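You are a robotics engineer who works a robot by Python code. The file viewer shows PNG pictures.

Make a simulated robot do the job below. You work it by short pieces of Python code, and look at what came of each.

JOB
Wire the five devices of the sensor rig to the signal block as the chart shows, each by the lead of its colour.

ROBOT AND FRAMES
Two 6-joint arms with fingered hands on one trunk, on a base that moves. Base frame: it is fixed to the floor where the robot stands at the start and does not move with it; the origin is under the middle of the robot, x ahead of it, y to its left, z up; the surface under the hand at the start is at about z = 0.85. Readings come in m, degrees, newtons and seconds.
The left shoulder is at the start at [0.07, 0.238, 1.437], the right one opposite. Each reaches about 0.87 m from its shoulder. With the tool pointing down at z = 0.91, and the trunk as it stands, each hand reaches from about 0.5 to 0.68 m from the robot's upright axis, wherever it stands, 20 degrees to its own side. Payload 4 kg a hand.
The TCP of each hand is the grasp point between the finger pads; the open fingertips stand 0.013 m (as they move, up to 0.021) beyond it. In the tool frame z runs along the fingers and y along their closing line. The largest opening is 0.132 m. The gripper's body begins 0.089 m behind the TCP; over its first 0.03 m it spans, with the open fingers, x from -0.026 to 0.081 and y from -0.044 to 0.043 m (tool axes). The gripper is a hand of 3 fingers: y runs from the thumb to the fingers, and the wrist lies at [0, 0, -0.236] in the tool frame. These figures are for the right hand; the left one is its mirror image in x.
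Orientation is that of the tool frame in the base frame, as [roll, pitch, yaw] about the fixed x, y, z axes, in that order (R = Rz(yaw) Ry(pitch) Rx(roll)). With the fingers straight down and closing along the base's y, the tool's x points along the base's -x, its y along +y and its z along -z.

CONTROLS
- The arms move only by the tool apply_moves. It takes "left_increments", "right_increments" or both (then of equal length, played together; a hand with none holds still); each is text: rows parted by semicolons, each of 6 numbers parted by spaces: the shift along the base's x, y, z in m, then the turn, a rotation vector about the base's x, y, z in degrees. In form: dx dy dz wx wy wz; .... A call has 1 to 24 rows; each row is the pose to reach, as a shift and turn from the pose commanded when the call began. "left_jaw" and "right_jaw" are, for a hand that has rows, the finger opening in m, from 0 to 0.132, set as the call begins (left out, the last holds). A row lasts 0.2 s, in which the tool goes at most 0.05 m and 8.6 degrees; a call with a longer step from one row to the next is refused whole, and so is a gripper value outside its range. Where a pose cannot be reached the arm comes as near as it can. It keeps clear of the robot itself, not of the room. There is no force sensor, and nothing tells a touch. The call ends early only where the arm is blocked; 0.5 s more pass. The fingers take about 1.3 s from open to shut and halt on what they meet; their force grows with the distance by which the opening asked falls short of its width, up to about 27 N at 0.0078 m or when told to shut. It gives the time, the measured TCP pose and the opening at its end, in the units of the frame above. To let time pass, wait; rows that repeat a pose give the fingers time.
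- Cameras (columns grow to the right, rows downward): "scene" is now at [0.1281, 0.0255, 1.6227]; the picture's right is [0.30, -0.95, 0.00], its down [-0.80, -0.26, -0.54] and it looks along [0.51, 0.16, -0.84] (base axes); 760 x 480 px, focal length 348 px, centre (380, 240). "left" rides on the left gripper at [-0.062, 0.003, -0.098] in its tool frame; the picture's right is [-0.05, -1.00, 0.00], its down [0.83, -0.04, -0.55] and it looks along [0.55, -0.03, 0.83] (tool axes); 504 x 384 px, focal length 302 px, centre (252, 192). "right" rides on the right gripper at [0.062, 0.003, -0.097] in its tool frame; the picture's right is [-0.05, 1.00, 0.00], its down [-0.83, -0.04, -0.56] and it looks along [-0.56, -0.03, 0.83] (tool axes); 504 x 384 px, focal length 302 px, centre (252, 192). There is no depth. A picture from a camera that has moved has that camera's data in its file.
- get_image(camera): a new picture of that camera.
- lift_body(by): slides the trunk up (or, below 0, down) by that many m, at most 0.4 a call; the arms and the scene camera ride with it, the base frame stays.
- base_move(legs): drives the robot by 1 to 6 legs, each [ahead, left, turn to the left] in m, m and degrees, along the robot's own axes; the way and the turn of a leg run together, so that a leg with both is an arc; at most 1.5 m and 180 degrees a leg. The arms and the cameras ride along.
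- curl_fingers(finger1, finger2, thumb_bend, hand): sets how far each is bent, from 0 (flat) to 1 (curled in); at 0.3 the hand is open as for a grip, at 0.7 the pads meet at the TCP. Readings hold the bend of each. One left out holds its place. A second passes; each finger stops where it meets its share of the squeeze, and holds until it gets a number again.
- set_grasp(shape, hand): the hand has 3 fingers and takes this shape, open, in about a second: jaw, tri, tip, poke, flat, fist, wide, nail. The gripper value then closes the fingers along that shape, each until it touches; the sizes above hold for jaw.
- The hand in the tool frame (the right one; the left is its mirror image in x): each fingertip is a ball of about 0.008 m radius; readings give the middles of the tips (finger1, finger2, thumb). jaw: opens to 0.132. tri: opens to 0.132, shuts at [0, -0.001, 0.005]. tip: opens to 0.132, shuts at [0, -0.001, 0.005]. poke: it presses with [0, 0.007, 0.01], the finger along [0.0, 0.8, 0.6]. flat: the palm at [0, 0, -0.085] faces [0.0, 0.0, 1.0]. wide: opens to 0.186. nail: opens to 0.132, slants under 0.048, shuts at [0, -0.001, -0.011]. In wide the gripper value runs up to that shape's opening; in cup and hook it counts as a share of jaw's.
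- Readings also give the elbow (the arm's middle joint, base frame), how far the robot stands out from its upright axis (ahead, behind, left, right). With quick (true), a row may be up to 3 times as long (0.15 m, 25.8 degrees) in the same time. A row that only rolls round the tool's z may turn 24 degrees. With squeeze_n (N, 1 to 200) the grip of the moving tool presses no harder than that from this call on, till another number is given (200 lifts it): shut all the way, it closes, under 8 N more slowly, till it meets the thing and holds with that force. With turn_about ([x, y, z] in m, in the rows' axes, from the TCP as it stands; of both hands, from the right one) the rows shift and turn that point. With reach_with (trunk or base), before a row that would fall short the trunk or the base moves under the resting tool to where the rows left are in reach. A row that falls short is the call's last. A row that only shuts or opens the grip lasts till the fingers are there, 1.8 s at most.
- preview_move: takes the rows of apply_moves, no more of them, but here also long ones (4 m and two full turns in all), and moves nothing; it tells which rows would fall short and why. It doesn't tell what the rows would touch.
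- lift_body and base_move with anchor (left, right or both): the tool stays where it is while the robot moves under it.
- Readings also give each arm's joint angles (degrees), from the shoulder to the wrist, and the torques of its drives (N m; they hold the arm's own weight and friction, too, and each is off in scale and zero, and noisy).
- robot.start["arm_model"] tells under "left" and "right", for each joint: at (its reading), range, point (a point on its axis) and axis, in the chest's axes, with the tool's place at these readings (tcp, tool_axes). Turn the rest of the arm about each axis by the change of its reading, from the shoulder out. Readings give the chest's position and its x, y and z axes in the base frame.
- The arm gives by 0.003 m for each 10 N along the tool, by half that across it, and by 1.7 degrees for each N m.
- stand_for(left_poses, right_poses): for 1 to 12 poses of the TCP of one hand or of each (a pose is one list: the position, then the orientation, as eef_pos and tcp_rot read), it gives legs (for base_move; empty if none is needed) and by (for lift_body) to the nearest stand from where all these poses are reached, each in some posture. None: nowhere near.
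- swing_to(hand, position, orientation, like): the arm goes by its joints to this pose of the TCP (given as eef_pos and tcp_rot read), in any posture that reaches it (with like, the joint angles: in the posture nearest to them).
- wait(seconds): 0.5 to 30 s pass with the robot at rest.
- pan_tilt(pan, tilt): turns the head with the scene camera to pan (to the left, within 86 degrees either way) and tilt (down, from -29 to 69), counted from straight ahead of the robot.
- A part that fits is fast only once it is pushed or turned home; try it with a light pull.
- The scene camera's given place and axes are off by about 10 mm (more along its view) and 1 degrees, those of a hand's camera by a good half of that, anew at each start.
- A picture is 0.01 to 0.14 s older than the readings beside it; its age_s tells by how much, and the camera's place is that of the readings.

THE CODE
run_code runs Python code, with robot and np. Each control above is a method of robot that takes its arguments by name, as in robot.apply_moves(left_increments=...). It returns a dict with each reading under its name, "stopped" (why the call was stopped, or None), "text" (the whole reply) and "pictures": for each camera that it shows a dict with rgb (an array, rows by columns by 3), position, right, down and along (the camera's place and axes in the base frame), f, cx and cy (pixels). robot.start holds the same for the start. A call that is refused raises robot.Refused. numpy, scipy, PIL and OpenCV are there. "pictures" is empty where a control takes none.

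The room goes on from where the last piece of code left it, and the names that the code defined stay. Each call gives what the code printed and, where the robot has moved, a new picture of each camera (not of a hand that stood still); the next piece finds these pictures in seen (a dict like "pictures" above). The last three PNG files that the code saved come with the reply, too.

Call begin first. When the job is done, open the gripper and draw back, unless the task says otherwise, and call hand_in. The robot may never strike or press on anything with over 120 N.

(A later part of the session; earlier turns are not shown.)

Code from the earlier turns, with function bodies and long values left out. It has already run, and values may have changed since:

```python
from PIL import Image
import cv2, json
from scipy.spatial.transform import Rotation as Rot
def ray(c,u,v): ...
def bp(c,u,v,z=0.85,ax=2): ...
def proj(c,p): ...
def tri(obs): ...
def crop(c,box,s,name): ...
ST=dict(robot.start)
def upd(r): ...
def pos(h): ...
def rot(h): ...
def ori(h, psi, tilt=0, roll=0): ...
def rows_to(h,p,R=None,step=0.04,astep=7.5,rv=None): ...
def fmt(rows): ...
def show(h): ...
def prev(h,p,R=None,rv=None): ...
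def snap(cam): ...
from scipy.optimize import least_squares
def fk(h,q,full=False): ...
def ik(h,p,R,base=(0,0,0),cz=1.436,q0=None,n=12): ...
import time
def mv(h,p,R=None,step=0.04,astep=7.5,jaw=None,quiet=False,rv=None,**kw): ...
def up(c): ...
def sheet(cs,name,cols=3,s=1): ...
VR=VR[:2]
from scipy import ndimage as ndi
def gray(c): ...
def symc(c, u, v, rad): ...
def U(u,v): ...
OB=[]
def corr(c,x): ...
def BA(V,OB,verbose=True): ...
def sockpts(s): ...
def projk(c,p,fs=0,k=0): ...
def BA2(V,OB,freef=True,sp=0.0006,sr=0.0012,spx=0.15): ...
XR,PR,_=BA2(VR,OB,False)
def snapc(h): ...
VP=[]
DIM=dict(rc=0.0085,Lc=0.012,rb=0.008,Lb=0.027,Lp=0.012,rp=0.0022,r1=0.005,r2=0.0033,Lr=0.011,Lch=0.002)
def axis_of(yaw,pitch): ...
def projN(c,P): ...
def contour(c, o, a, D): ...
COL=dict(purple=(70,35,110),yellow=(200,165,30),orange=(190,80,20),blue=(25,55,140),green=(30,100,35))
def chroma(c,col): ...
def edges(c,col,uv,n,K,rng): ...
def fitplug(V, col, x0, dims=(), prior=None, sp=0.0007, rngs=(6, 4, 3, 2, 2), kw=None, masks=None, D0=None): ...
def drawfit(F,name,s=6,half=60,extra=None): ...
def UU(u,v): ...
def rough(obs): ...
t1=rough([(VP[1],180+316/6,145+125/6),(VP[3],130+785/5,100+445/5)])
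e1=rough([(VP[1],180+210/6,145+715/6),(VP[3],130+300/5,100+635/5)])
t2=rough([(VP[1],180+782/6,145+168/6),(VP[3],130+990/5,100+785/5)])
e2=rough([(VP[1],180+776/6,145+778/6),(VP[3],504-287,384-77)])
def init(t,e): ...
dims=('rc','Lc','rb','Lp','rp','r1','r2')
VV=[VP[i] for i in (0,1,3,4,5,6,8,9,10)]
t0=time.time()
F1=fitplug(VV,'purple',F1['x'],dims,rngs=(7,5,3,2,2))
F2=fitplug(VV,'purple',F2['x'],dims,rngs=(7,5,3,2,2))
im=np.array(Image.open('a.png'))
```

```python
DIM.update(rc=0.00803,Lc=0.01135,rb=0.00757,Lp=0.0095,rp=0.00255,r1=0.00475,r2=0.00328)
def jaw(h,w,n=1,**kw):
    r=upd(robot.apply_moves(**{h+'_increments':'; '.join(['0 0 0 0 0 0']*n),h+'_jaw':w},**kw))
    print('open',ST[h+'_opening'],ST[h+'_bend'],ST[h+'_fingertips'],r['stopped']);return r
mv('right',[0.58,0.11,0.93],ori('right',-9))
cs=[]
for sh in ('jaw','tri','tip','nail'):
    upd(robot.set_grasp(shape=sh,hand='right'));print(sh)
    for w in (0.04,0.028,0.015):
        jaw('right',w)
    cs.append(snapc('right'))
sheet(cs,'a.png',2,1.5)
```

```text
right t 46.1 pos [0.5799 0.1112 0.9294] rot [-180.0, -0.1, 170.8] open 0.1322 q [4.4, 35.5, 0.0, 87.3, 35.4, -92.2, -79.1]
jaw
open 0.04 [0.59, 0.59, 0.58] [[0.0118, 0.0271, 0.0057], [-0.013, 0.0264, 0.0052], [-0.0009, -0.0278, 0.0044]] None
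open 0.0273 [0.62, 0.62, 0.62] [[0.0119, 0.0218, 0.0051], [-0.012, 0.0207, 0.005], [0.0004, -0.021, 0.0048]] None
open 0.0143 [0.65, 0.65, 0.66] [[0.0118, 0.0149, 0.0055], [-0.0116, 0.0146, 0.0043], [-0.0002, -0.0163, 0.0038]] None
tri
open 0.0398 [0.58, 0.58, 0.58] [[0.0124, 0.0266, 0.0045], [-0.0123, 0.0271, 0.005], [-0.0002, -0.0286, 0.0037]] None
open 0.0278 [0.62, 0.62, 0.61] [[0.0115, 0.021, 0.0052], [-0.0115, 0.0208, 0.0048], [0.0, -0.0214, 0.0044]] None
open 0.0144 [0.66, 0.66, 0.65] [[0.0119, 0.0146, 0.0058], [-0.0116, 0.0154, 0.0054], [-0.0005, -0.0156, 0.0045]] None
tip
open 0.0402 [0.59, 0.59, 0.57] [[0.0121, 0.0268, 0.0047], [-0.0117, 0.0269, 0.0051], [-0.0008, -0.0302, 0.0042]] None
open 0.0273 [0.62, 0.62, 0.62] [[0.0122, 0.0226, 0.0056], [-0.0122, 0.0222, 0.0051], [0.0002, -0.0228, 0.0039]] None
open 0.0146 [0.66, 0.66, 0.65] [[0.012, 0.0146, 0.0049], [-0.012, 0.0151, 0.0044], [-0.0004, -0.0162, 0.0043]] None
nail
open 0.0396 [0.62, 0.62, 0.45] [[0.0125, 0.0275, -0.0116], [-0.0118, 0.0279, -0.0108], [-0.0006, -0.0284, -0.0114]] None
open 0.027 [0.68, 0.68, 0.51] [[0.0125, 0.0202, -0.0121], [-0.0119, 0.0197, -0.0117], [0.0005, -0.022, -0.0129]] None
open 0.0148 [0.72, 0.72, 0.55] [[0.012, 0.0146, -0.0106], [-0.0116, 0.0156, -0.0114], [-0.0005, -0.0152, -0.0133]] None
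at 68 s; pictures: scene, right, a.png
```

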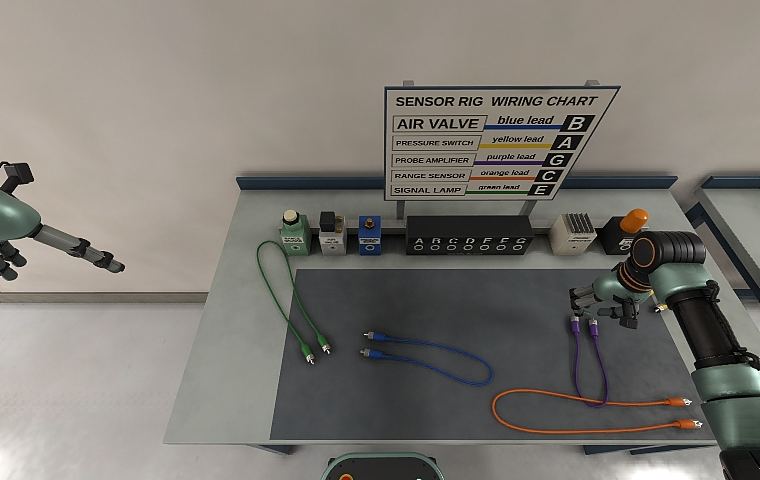

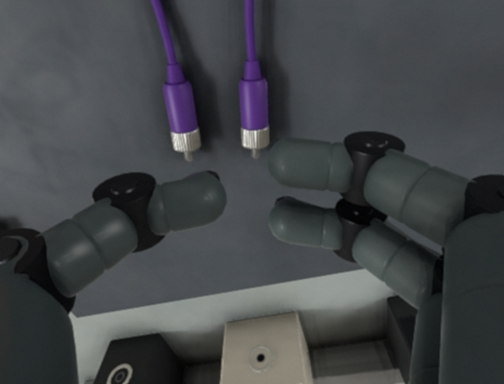

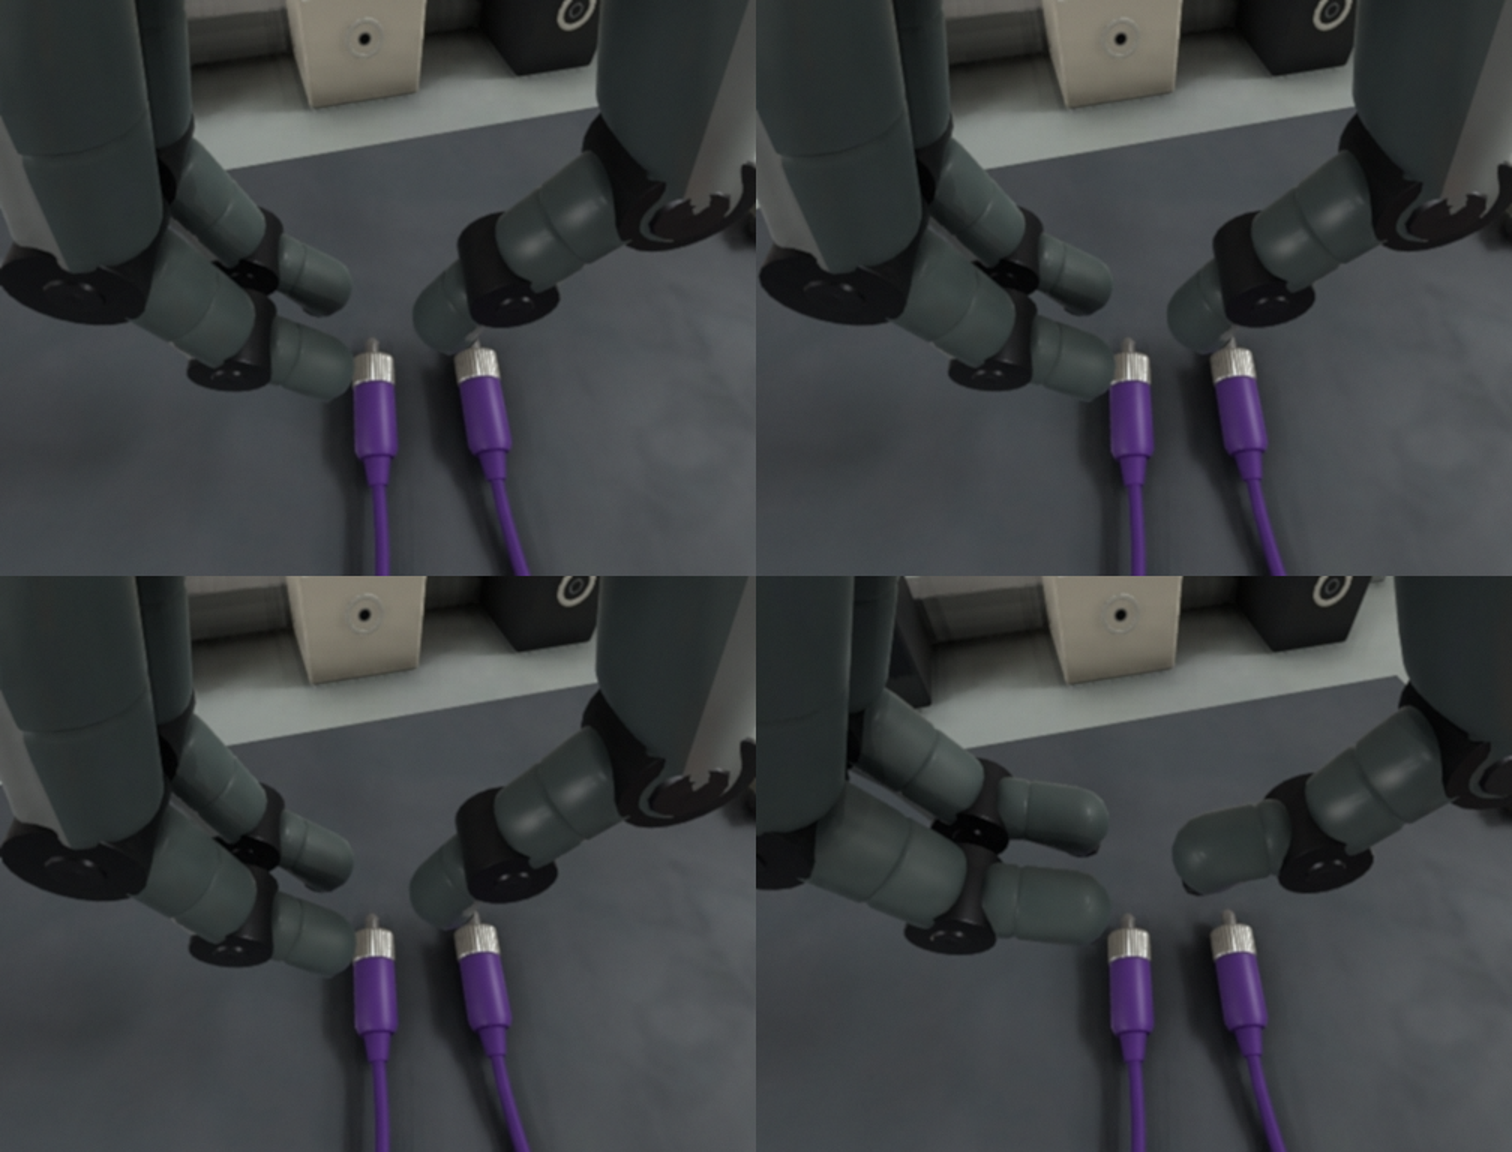

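```python
NOM={'right':(np.array([0.0625,0.0026,-0.0974]),),}
def camtool(h,cs):
    P=np.mean([c['tR'].inv().apply(c['position']-c['tp']) for c in cs],0)
    M=np.mean([[c['tR'].inv().apply(c[k]) for k in('right','down','along')] for c in cs],0)
    M=Rot.from_matrix(M.T).as_matrix().T
    return dict(position=P,right=M[0],down=M[1],along=M[2],f=cs[0]['f'],cx=252.,cy=192.)
CT={'right':camtool('right',VP+cs+[corr(c,XR) for c in VR])};print(CT)
ct=CT['right']
def drawball(im,ct,p,r,s):
    w=p-ct['position'];w/=np.linalg.norm(w);e1=np.cross(w,[1,0,0]);e1/=np.linalg.norm(e1);e2=np.cross(w,e1)
    for t in np.linspace(0,2*np.pi,40): cv2.circle(im,tuple(int(q) for q in proj(ct,p+r*(np.cos(t)*e1+np.sin(t)*e2))*s),1,(255,0,0),-1)
im=np.array(Image.fromarray((255*(cs[0]['rgb']/255.)**.6).astype(np.uint8)).resize((504*5,384*5),Image.BICUBIC))
for p in ([0.012,0.0148,0.005],[-0.012,0.0148,0.005],[0,-0.0158,0.004]): drawball(im,ct,np.array(p),0.008,5)
Image.fromarray(im[::-1,::-1][600:1400,500:2000]).save('a.png')
for n,(u,v,x) in dict(fj=(232/1.5,372/1.5,0.021),fj2=(70/1.5,290/1.5,0.023),tj=(517/1.5,305/1.5,0.009),tj2=(690/1.5,215/1.5,0.011)).items(): print(n,bp(ct,*UU(u,v),x,0))
```

```text
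{'right': {'position': array([ 0.0563,  0.0042, -0.0962]), 'right': array([-0.05  ,  0.9987,  0.0019]), 'down': array([-0.8294, -0.0404, -0.5572]), 'along': array([-0.5564, -0.0295,  0.8304]), 'f': 302.1, 'cx': 252.0, 'cy': 192.0}}
fj [ 0.021   0.0295 -0.0174]
fj2 [ 0.023   0.0411 -0.0489]
tj [ 0.009  -0.0268 -0.0173]
tj2 [ 0.011  -0.0458 -0.0451]
at 68 s; pictures: a.png
```

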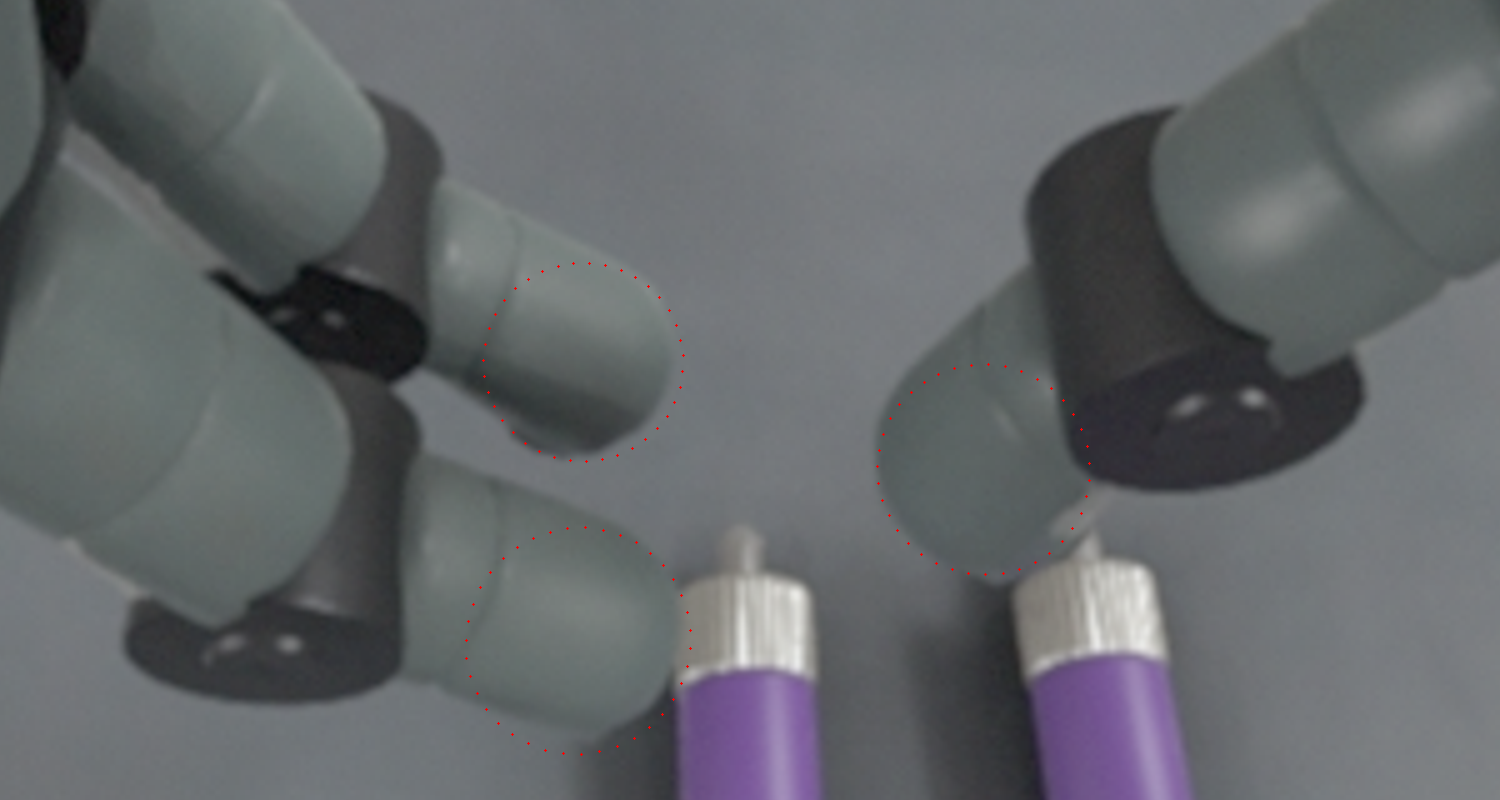

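```python
def Mof(c): return np.array([c['right'],c['down'],c['along']]).T
def look(h):
    c=snapc(h);Rt=Rot.from_matrix(Mof(c)@Mof(CT[h]).T)
    off=Rt.apply(CT[h]['position'])
    c['tcp']=0.5*(c['position']-off)+0.5*c['tp'];c['Rt']=Rt
    c['position']=c['tcp']+off
    return c
def inc(h,dp,rv=(0,0,0),step=0.02,astep=6,jaw=None,hold=1,**kw):
    dp=np.array(dp,float);rv=np.array(rv,float)
    n=int(max(1,np.ceil(np.linalg.norm(dp)/step),np.ceil(np.linalg.norm(rv)/astep)))
    rows=[np.r_[dp,rv]*(i+1)/n for i in range(n)];rows+=[rows[-1]]*hold
    while True:
        part=rows[:24];a={h+'_increments':fmt(part)}
        if jaw is not None: a[h+'_jaw']=jaw
        r=upd(robot.apply_moves(**a,**kw))
        msg=[l for l in r['text'].split('\n') if 'reach' in l or 'block' in l]
        if r['stopped'] or msg: print('!!',r['stopped'],msg);break
        if len(rows)<=24: break
        rows=[x-part[-1] for x in rows[24:]]
    return r
def goto(h,c,p,R,**kw): return inc(h,np.array(p)-c['tcp'],(R*c['Rt'].inv()).as_rotvec(degrees=True),**kw)
SG=0.023;TILT=4
def grasp_pose(h,x,dz=0.0):
    a=axis_of(x[3],x[4]);R=ori(h,np.degrees(x[3]),TILT+np.degrees(x[4])-1.5)
    pc=x[:3]-a*SG
    return pc-R.apply([0,-0.0005,0.0047])+[0,0,dz],R
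upd(robot.set_grasp(shape='jaw',hand='right'));jaw('right',0.03)
p,R=grasp_pose('right',F1['x'],0.025)
mv('right',p,R);c=look('right')
t0=time.time()
F=fitplug([c],'purple',F1['x'],prior=(F1['x'],np.array([.002,.002,.001,.05,.01])));print(time.time()-t0)
print(F['x'][:3],np.degrees(F['x'][3:]),F['sd'],F['cost']);drawfit(F,'a.png')
print(grasp_pose('right',F['x'])[0]-c['tcp'])
```

```text
open 0.0278 [0.62, 0.62, 0.62] [[0.0123, 0.0221, 0.0046], [-0.012, 0.0218, 0.0048], [0.0005, -0.0223, 0.0043]] None
right t 72.7 pos [0.5758 0.1137 0.8857] rot [180.0, 4.1, 170.8] open 0.0291 q [0.5, 33.1, 0.0, 85.0, 32.6, -82.3, -80.2]
0.6948108673095703
[0.5993 0.1106 0.8601] [-9.1251  1.8282] [0.0002 0.0001 0.0003 0.0018 0.0067] 0.07987331118898365
[ 0.0004  0.0004 -0.0225]
at 73 s; pictures: scene, right, a.png
```

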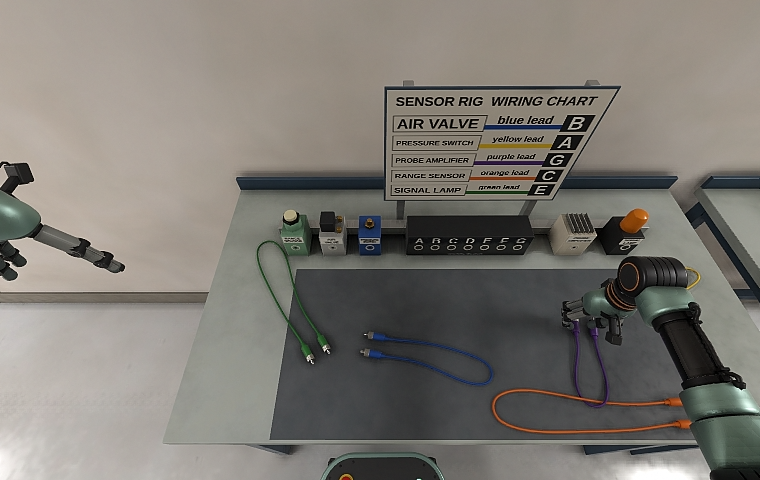

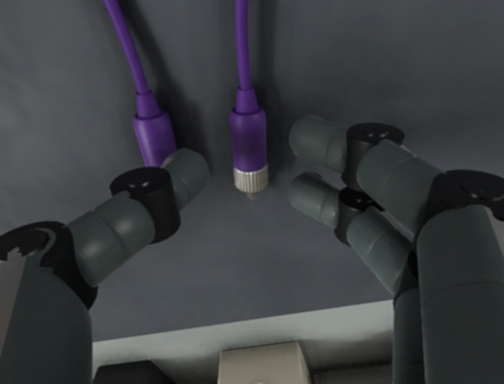

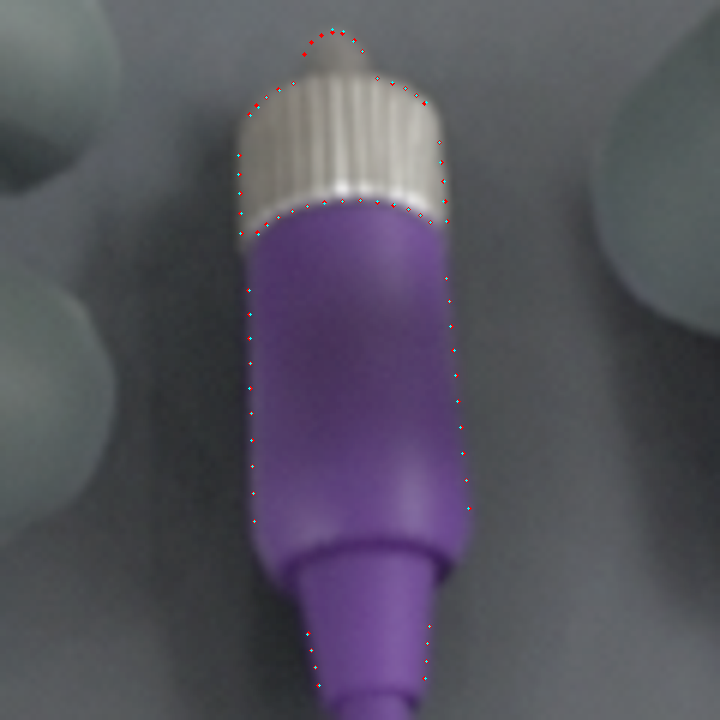

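```python
def rel(c,x):
    a=axis_of(x[3],x[4]);o=c['Rt'].inv().apply(x[:3]-c['tcp']);at=c['Rt'].inv().apply(a)
    return o,at
def report(c,F):
    o,at=rel(c,F['x']);print('in tool mm',np.round(o*1e3,2),'axis',np.round(at,3),'| world',F['x'][:3],np.degrees(F['x'][3:]).round(2),'sd',np.round(F['sd'][:3]*1e3,2),np.degrees(F['sd'][3:5]).round(2),'cost %.2f'%F['cost'])
x=F['x'].copy();x[4]=np.radians(1.5)
goto('right',c,*grasp_pose('right',x),step=0.008)
c=look('right');F=fitplug([c],'purple',x,prior=(x,np.array([.002,.002,.001,.05,.01])));report(c,F);drawfit(F,'a.png')
print(grasp_pose('right',F['x'])[0]-c['tcp'],ST['right_fingertips'])
jaw('right',0.0,squeeze_n=20)
c=look('right');F=fitplug([c],'purple',F['x'],prior=(F['x'],np.array([.002,.002,.001,.05,.02])));report(c,F);drawfit(F,'b.png')
```

```text
in tool mm [-23.84  -0.6    6.34] axis [-0.999 -0.     0.039] | world [0.5992 0.1098 0.8607] [-9.17  1.89] sd [0.25 0.07 0.27] [0.09 0.29] cost 0.16
[ 0.0009 -0.0002 -0.0007] [[0.0117, 0.0231, 0.0055], [-0.0115, 0.0232, 0.0054], [-0.0001, -0.0244, 0.004]]
open 0.0103 [0.67, 0.67, 0.68] [[0.0126, 0.0141, 0.0044], [-0.0117, 0.0137, 0.0044], [-0.0001, -0.0104, 0.003]] None
in tool mm [-24.22  -0.04   6.3 ] axis [-0.998 -0.052  0.04 ] | world [0.5994 0.1103 0.8606] [-12.14   1.85] sd [0.35 0.11 0.36] [0.11 0.38] cost 0.10
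at 75 s; pictures: scene, right, a.png, b.png
```

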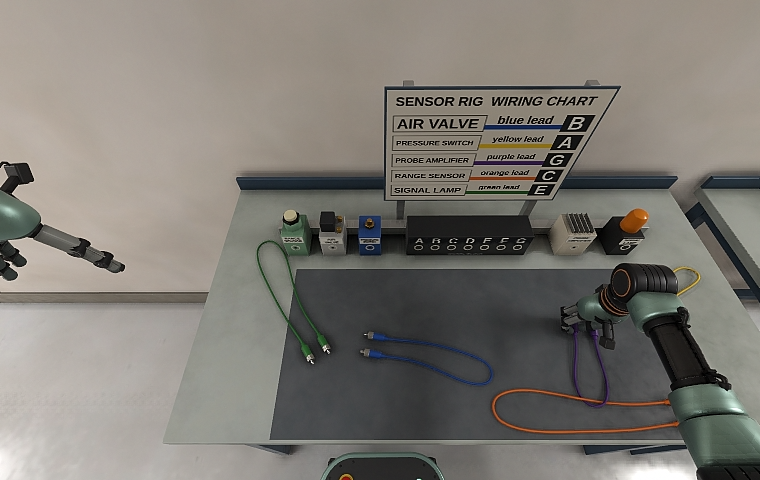

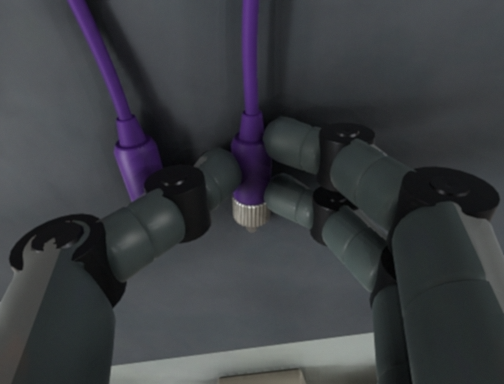

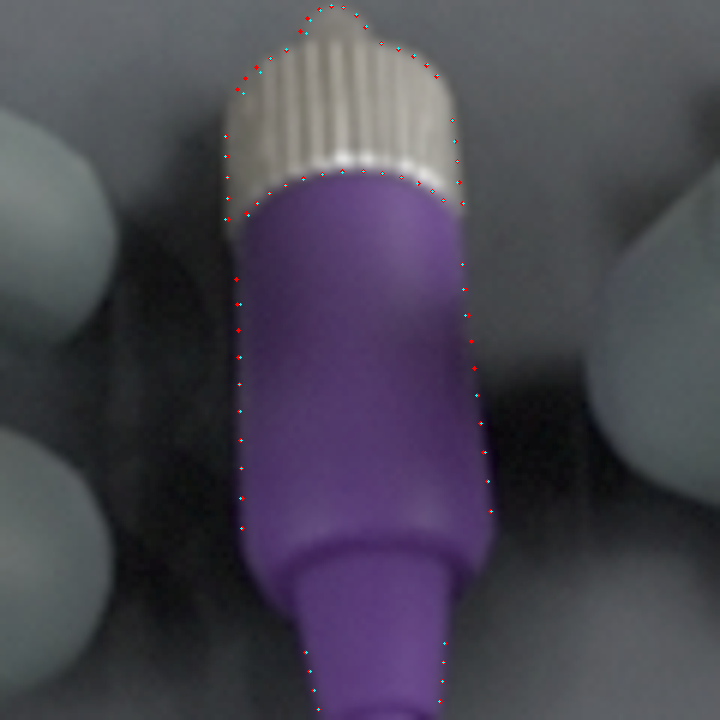

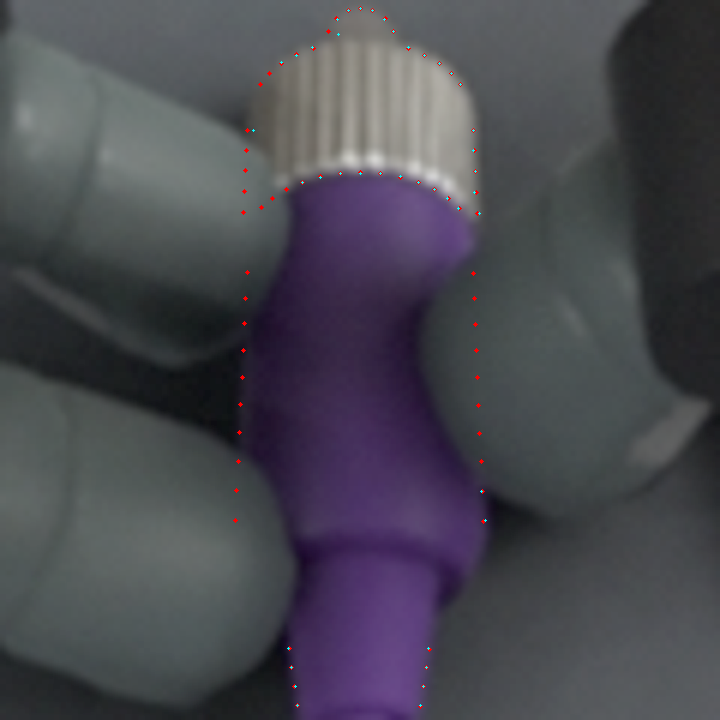

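```python
def held(c,col,oa,name='a.png',sdp=0.003,sda=0.08,draw=True,extra=None,rngs=(6,4,3,2,2),kw=None):
    o=c['tcp']+c['Rt'].apply(oa[0]);a=c['Rt'].apply(oa[1]);x=np.r_[o,np.arctan2(a[1],a[0]),np.arcsin(a[2])]
    F=fitplug([c],col,x,prior=(x,np.array([sdp]*3+[sda]*2)),kw=kw or dict(bs=0.5),rngs=rngs);report(c,F)
    if draw: drawfit(F,name,5,70,extra)
    return F,rel(c,F['x'])
OA=rel(c,F['x'])
inc('right',[0,0,0.035],step=0.007)
c=look('right');F,OA=held(c,'purple',OA);print(ST['right_opening'],ST['right_fingertips'])
```

```text
in tool mm [-25.54  -0.16   7.52] axis [-0.999 -0.05   0.013] | world [0.6008 0.1104 0.8955] [-12.08   3.37] sd [0.44 0.14 0.47] [0.13 0.41] cost 0.14
0.0102 [[0.0126, 0.0141, 0.0044], [-0.0117, 0.0137, 0.0044], [-0.0001, -0.0104, 0.003]]
at 77 s; pictures: scene, right, a.png
```

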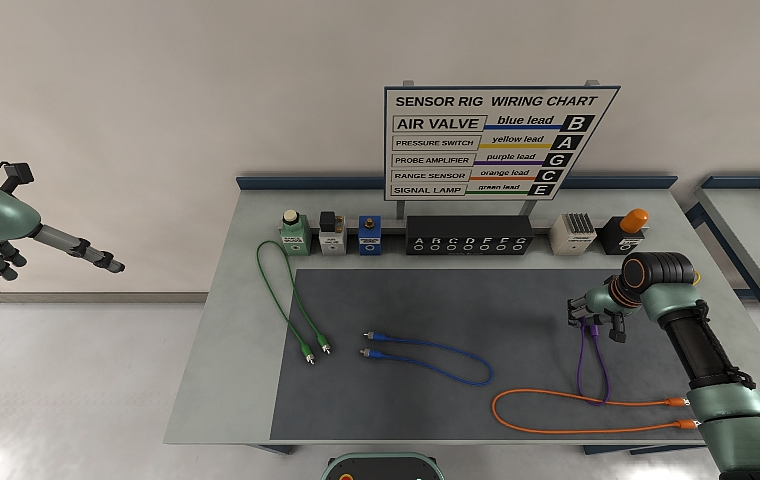

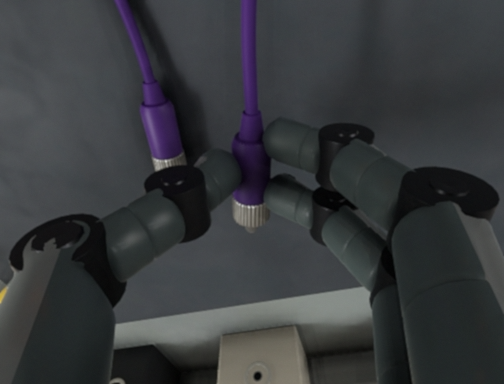

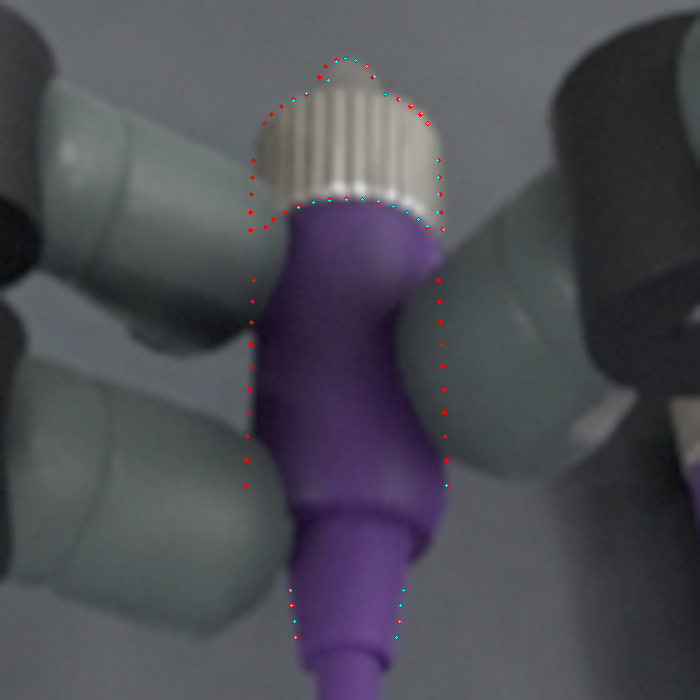

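```python
cA=c
NY=np.radians(2.73);NRM=np.array([np.cos(NY),np.sin(NY),0]);LAT=np.array([-np.sin(NY),np.cos(NY),0])
def align(c,OA,sock,gap,pitch=0):
    # tool pose putting the collar face 'gap' before the socket, axis along the normal
    a=c['Rt'].apply(OA[1]);t=axis_of(NY,np.radians(pitch))
    dyaw=NY-np.arctan2(a[1],a[0]);R1=Rot.from_rotvec([0,0,dyaw]);a1=R1.apply(a)
    v=np.cross(a1,t);R=Rot.from_rotvec(v/max(np.linalg.norm(v),1e-9)*np.arcsin(min(1,np.linalg.norm(v))))*R1*c['Rt']
    return np.array(sock)-t*gap-R.apply(OA[0]),R
OA=(np.array([-0.0245,-0.0001,0.0066]),np.array([-0.998,-0.051,0.03]))
p,R=align(c,OA,PR['G'],0.030)
goto('right',c,p,R,step=0.015)
c=look('right');F,OA2=held(c,'purple',OA,extra=[PR['G']]);print(ST['right_opening']);show('right')
Image.fromarray(np.hstack([up(k)[130:290,190:320] for k in (cA,c)])).resize((1300,800),Image.BICUBIC).save('b.png')
```

```text
in tool mm [-25.1   -0.55   6.76] axis [-0.998 -0.056  0.   ] | world [0.7413 0.219  0.8914] [2.67 1.77] sd [0.38 0.07 0.38] [0.11 0.65] cost 0.17
0.01
right t 79.9 pos [0.7161 0.217  0.8971] rot [-179.9, 1.9, -174.1] open 0.01 q [31.6, 12.4, 0.0, 53.7, 10.8, -84.1, -100.0]
at 80 s; pictures: scene, right, a.png, b.png
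```

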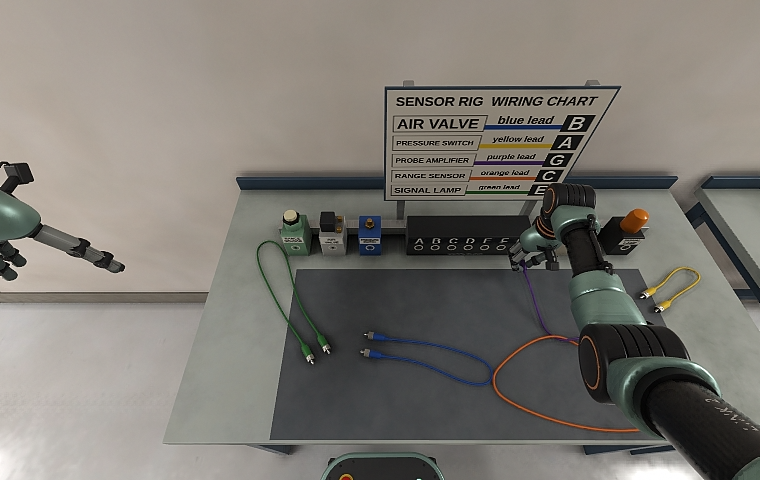

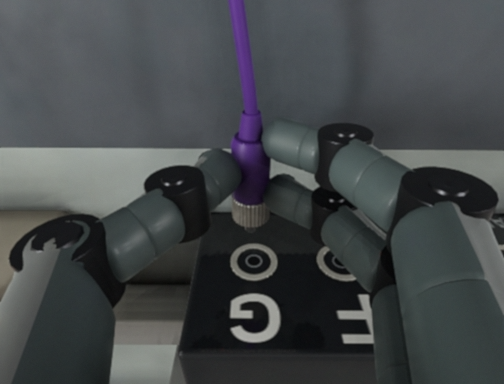

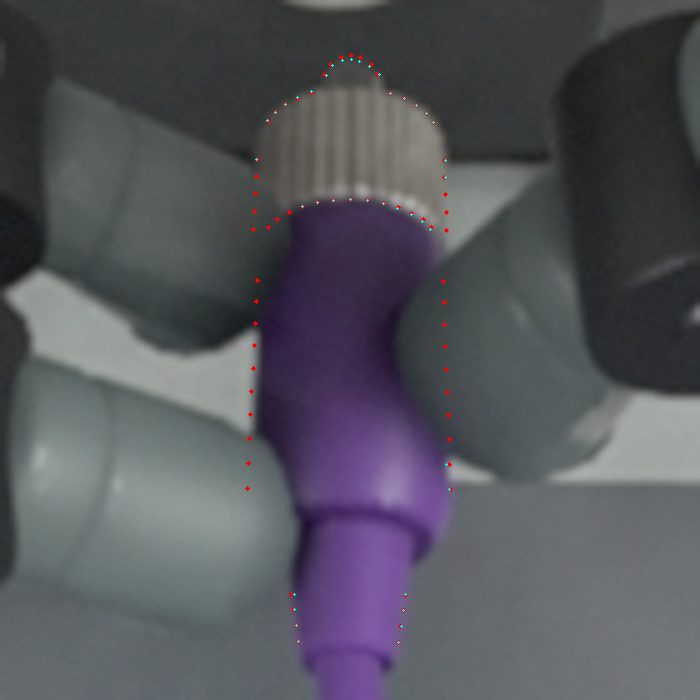

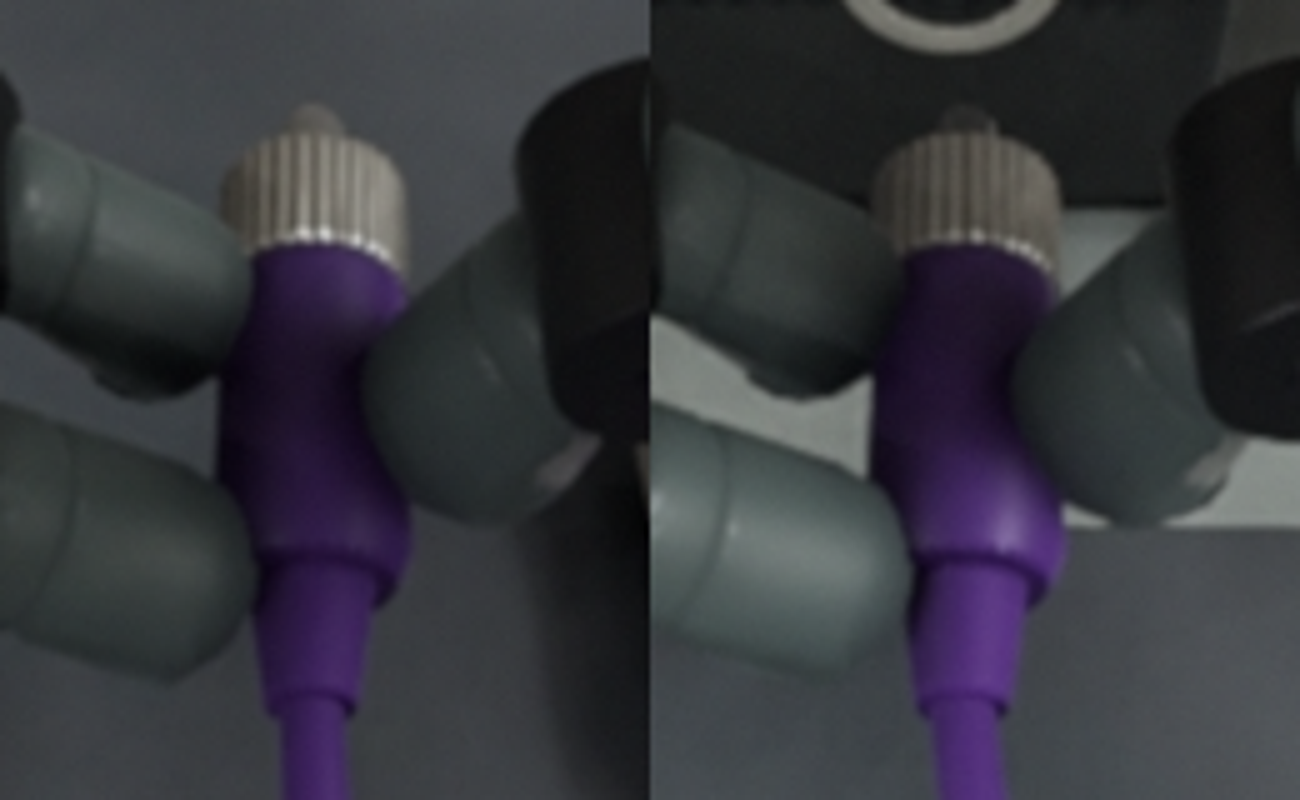

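```python
_,_,VRc=BA2(VR,OB,False)
UPZ=np.array([0,0,1.])
def ringpts(c,o,r,ts):
    P=o+r*(np.outer(np.cos(ts),LAT)+np.outer(np.sin(ts),UPZ));uv=projN(c,P)
    T=projN(c,o+r*(np.outer(np.cos(ts+.01),LAT)+np.outer(np.sin(ts+.01),UPZ)))-uv
    n=np.stack([T[:,1],-T[:,0]],1);n/=np.linalg.norm(n,axis=1)[:,None];n*=np.sign((n*(uv-proj(c,o))).sum(1))[:,None]
    return uv,n
def edge1(im,uv,n,sg,rng):
    ts=np.arange(-rng-1,rng+1.01,0.25)
    pr=ndi.map_coordinates(im,[uv[:,1:2]-.5+n[:,1:2]*ts,uv[:,0:1]-.5+n[:,0:1]*ts],order=1,mode='nearest')
    d=sg*(pr[:,4:]-pr[:,:-4]);t2=ts[2:-2];E=[];W=[]
    for k in range(len(uv)):
        i=int(np.argmax(d[k]*np.exp(-.5*(t2/rng)**2)));lo,hi=max(i-5,0),min(i+6,d.shape[1]);w=np.clip(d[k,lo:hi]-.6*d[k,i],0,None)
        E.append(uv[k]+n[k]*((w@t2[lo:hi])/w.sum() if w.sum()>0 else 0));W.append(np.clip((d[k,i]-2)/8,0,1) if 1<i<d.shape[1]-2 else 0)
    return np.array(E),np.array(W)
RING=[(0.0115,-1),(0.008,1),(0.0028,1)]
TS=np.radians(np.arange(0,360,7.5))
def fitring(c,o0,rings=None,freeR=False,sd=(0.004,0.004,0.004),name=None,rngs=(5,3,2,1.5)):
    rings=rings or RING;g=ndi.gaussian_filter(gray(c),0.5);o0=np.array(o0,float)
    x=np.r_[o0,[r for r,_ in rings],0]
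    for rng in rngs:
        E=[edge1(g,*ringpts(c,x[:3],x[3+i],TS),sg,min(rng,3) if rings[i][0]<0.005 else rng) for i,(_,sg) in enumerate(rings)]
        def f(x):
            r=[]
            for i,(e,w) in enumerate(E):
                uv,n=ringpts(c,x[:3],x[3+i],TS);q=(((uv-e)*n).sum(1)+x[-1]*rings[i][1])/(0.25 if rng<4 else 1.);r.append(w*np.sign(q)*np.sqrt(2*np.log1p(q*q/2)))
            d=x[:3]-o0
            r.append(np.array([d@NRM,d@LAT,d[2]])/sd);r.append((x[3:-1]-[q for q,_ in rings])/(0.002 if freeR else 1e-6));r.append([x[-1]/(1e-3 if freeR else .2)])
            return np.concatenate(r)
        r=least_squares(f,x,x_scale=np.r_[[1e-3]*(len(x)-1),1],max_nfev=20);x=r.x
    s=np.sqrt(np.diag(np.linalg.pinv(r.jac.T@r.jac)))[:3]
    if name:
        m=proj(c,x[:3]);x0,y0=int(m[0]-45),int(m[1]-45);S=7
        im=np.array(Image.fromarray(c['rgb']).crop((x0,y0,x0+90,y0+90)).resize((90*S,)*2,Image.BICUBIC));im=(255*(im/255.)**.7).astype(np.uint8)
        for i,(e,w) in enumerate(E):
            for p,q,ww in zip(ringpts(c,x[:3],x[3+i],TS)[0],e,w):
                cv2.circle(im,tuple(int(t) for t in (p-[x0,y0])*S),2,(255,0,0),-1)
                if ww>.3: cv2.circle(im,tuple(int(t) for t in (q-[x0,y0])*S),1,(0,255,255),-1)
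        Image.fromarray(im[::-1,::-1]).save(name)
    return x,s,r.cost/sum(w.sum() for _,w in E)
rr=[]
for i,n in [(2,'D'),(2,'E'),(2,'F'),(3,'D'),(3,'E'),(6,'E'),(6,'F'),(6,'G'),(7,'G'),(1,'G')]:
    x,s,co=fitring(VRc[i],PR[n],freeR=True,sd=(1e-5,.001,.001));rr.append(x[3:6]);print(i,n,(x[:3]-PR[n])*1e3,x[3:6]*1e3,round(co,2))
RING=[(r,sg) for r,(_,sg) in zip(np.mean(rr[5:8],0),RING)]
x,s,co=fitring(c,PR['G'],name='a.png');print(x,s*1e3,co,(x[:3]-PR['G'])*1e3)
x,s,co=fitring(c,PR['G'],RING[:2]);print(x,s*1e3,co,(x[:3]-PR['G'])*1e3)
```

```text
mount [0.0019 0.0046 0.0041] [-0.1577 -0.0617 -0.1361] sd [0.0009 0.0011 0.0012] [0.1271 0.1237 0.117 ] rms 0.03739067447719165 f,k [0. 0.] [0. 0.]
row [0.764  0.3479 0.8919] 2.7258632409325974 0.04242385363290771 [0.0009 0.001  0.0012 0.0028 0.0002]
noise mm 0.47851045587144236 deg 0.0235337952724223
amp [0.775  0.0779 0.8931]
2 D [-0.0003  0.0062 -0.0538] [11.7187  8.0163  2.5998] 0.17
2 E [ 0.0015 -0.0306 -0.0259] [11.731   7.9945  2.5912] 0.07
2 F [ 0.0021 -0.0451 -0.036 ] [11.7076  7.9923  2.5786] 0.12
3 D [-0.0012  0.0253  0.0322] [11.7219  8.0431  2.5834] 0.06
3 E [ 0.0006 -0.0131  0.0253] [11.7213  8.0485  2.576 ] 0.05
6 E [-0.0022  0.0461 -0.0664] [11.6744  8.1017  2.775 ] 0.21
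6 F [ 0.0001 -0.0027 -0.016 ] [11.6755  8.0779  2.7626] 0.14
6 G [ 0.0025 -0.0534 -0.0516] [11.6733  8.1133  2.7726] 0.14
7 G [-0.0028  0.0584  0.0165] [11.722   8.0028  2.5742] 0.12
1 G [ 0.0004 -0.0083 -0.0656] [11.7463  7.9828  2.5175] 0.11
[0.7696 0.2219 0.8917 0.0117 0.0081 0.0028 0.0115] [0.1736 0.0198 0.1525] 0.1361852711851601 [-0.3892  1.1928 -0.1487]
[0.7697 0.2219 0.8917 0.0117 0.0081 0.0012] [0.1785 0.0232 0.1562] 0.12984051276522687 [-0.3452  1.1908 -0.18  ]
at 80 s; pictures: a.png
```

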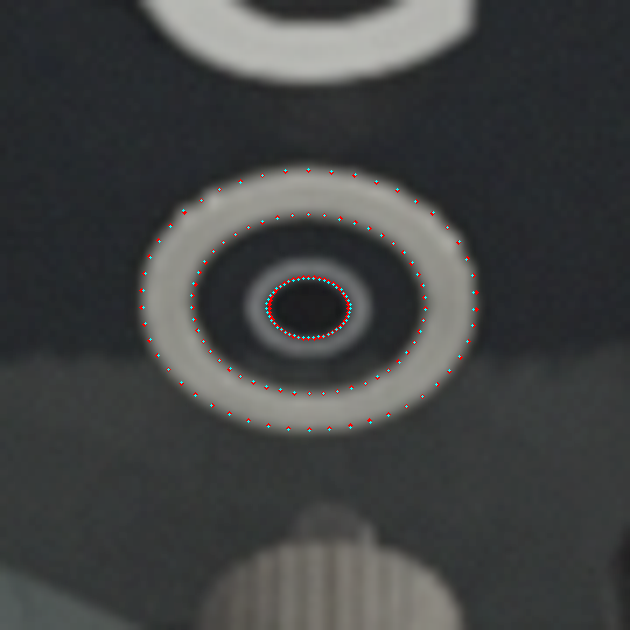

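```python
def offs(c,OA,s):
    tip=c['tcp']+c['Rt'].apply(OA[0]+OA[1]*0.007);o=c['tcp']+c['Rt'].apply(OA[0]);a=c['Rt'].apply(OA[1])
    d=s-tip;print('gap collar %.2f  hole is left %.2f up %.2f of pin; yaw err %.1f pitch %.1f'%((s-o)@NRM*1e3,d@LAT*1e3,d[2]*1e3,np.degrees(np.arctan2(a[1],a[0])-NY),np.degrees(np.arcsin(a[2]))))
    return np.array([(s-o)@NRM,d@LAT,d[2]])
OA=(np.array([-0.0249,-0.00055,0.00665]),np.array([-0.998,-0.056,0.015]))
s=x[:3];offs(c,OA,s)
goto('right',c,*align(c,OA,s,0.013),step=0.006)
c=look('right');F,OA2=held(c,'purple',OA,extra=[s]);x,sd,co=fitring(c,s,name='b.png');s=x[:3];print(s,sd*1e3,co);offs(c,OA,s);offs(c,OA2,s);print(ST['right_joint torques'])
```

```text
gap collar 28.67  hole is left 1.57 up 0.06 of pin; yaw err -0.1 pitch 0.9
in tool mm [-26.42  -0.79   8.24] axis [-0.998 -0.056 -0.012] | world [0.7591 0.2207 0.8908] [2.76 1.76] sd [0.45 0.08 0.5 ] [0.13 1.03] cost 0.46
[0.7696 0.222  0.892 ] [0.184  0.0217 0.1879] 0.3499554483113785
gap collar 12.14  hole is left 0.61 up -0.40 of pin; yaw err 0.0 pitch 0.2
gap collar 10.57  hole is left 0.76 up 0.98 of pin; yaw err 0.0 pitch 1.8
[15.56, 2.07, 0.93, 4.27, 0.26, -0.07, 0.01]
at 82 s; pictures: scene, right, a.png, b.png
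```

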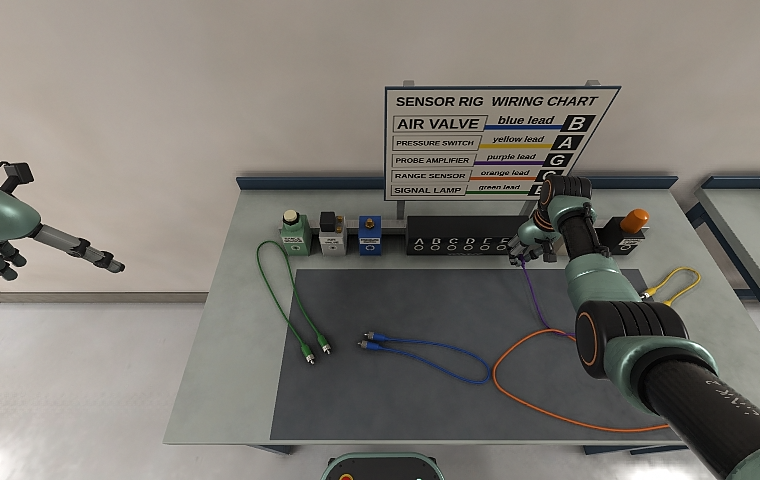

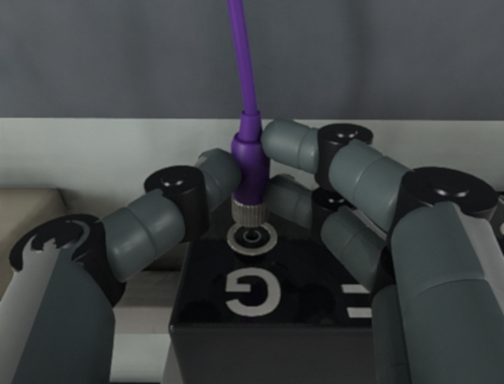

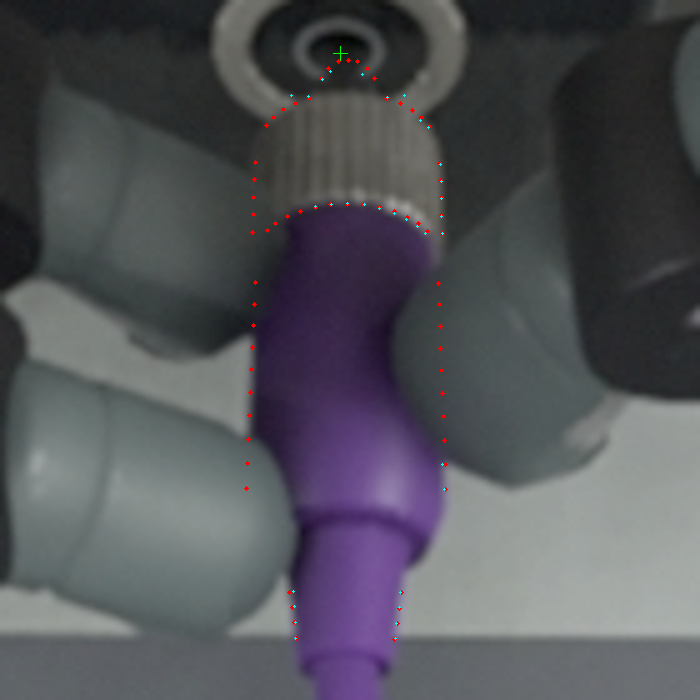

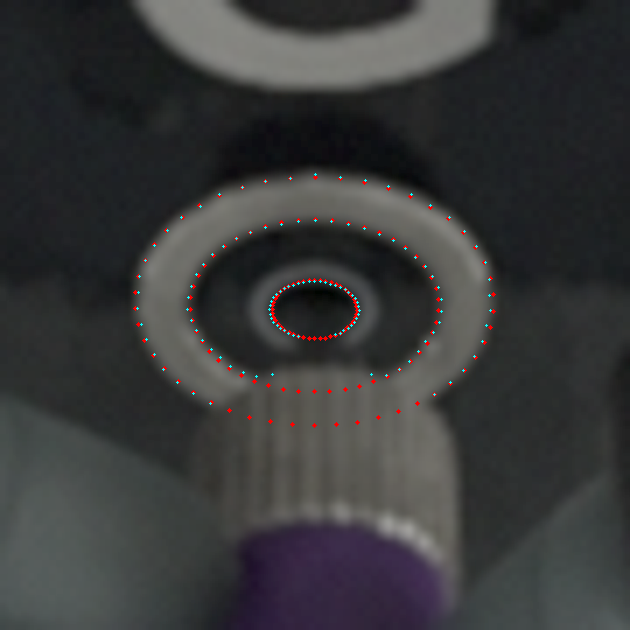

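```python
cB=c
inc('right',LAT*0.0007+UPZ*0.0001,hold=1)
inc('right',NRM*0.007,step=0.0015)
def zoom(cs,name,box=(185,95,325,285),s=4):
    im=np.hstack([up(k)[box[1]:box[3],box[0]:box[2]] for k in cs]);im=(255*(im/255.)**.7).astype(np.uint8)
    Image.fromarray(im).resize((im.shape[1]*s,im.shape[0]*s),Image.BICUBIC).save(name)
c=look('right');x,sd,co=fitring(c,s,RING[:2],sd=(.001,.001,.001));print(x[:3],sd*1e3,co);offs(c,OA,x[:3]);print(ST['right_joint torques'],ST['right_opening'])
zoom([cB,c],'a.png')
```

```text
[0.7696 0.2212 0.8919] [0.2428 0.0316 0.2487] 0.5582699572921087
gap collar 7.31  hole is left -0.20 up 0.18 of pin; yaw err 0.0 pitch 0.1
[17.89, 1.78, 0.65, 5.04, -0.04, 0.85, -0.04] 0.0099
at 88 s; pictures: scene, right, a.png
```

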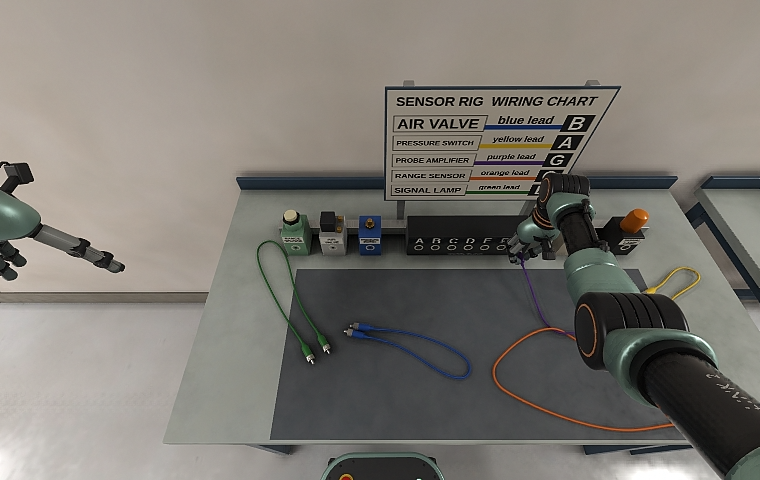

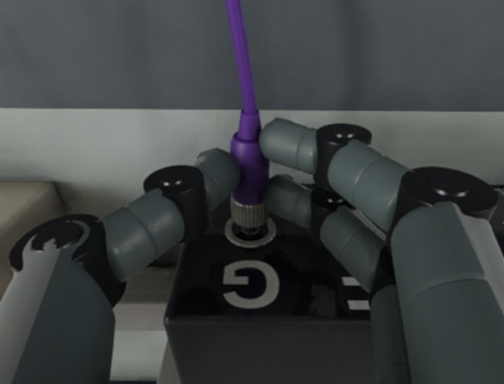

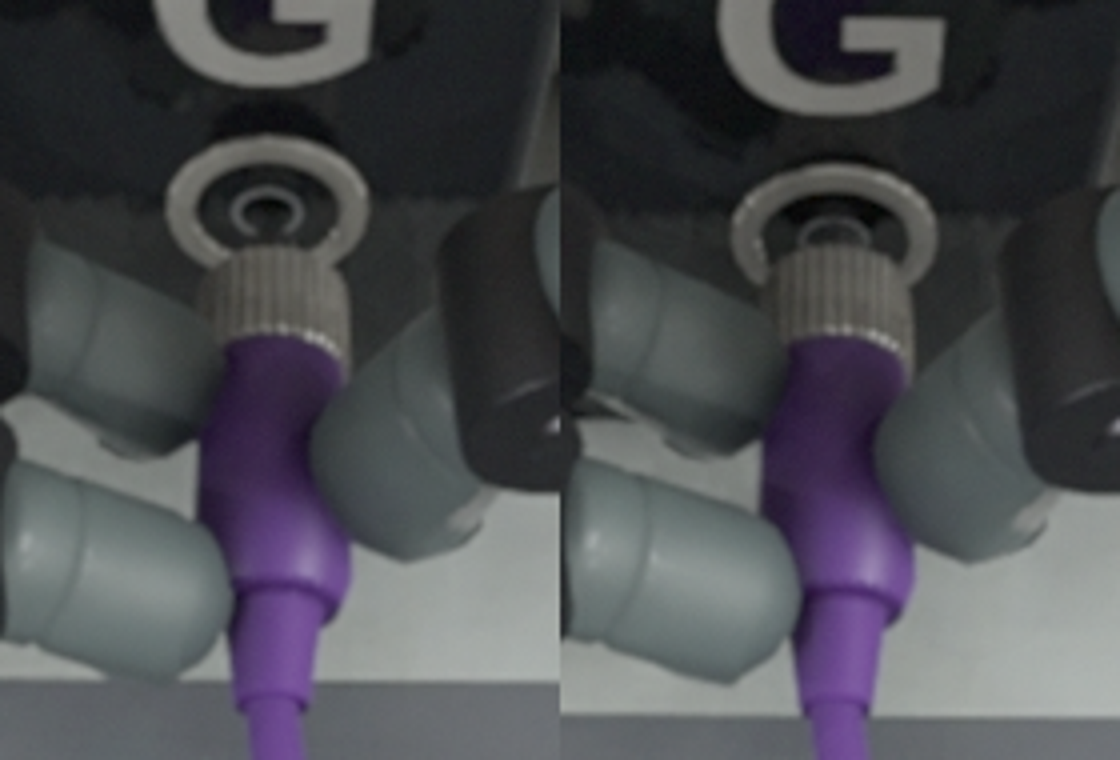

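```python
cs=[c]
for k in range(2):
    inc('right',NRM*0.003,step=0.0015)
    c=look('right');x,sd,co=fitring(c,s,RING[:2],sd=(.001,.001,.001));offs(c,OA,x[:3]);print(ST['right_joint torques'],ST['right_opening'],co);cs.append(c)
zoom(cs,'a.png',s=3)
```

```text
gap collar 5.75  hole is left -0.41 up 0.56 of pin; yaw err 0.1 pitch -0.3
[18.7, 1.21, 0.83, 5.67, 0.27, 1.31, -0.06] 0.0099 0.4936738069130832
gap collar 4.35  hole is left -0.24 up 0.57 of pin; yaw err 0.1 pitch -0.5
[21.31, 1.0, 0.71, 6.47, 0.2, 2.34, 0.01] 0.01 0.4700692750145368
at 90 s; pictures: scene, right, a.png
```

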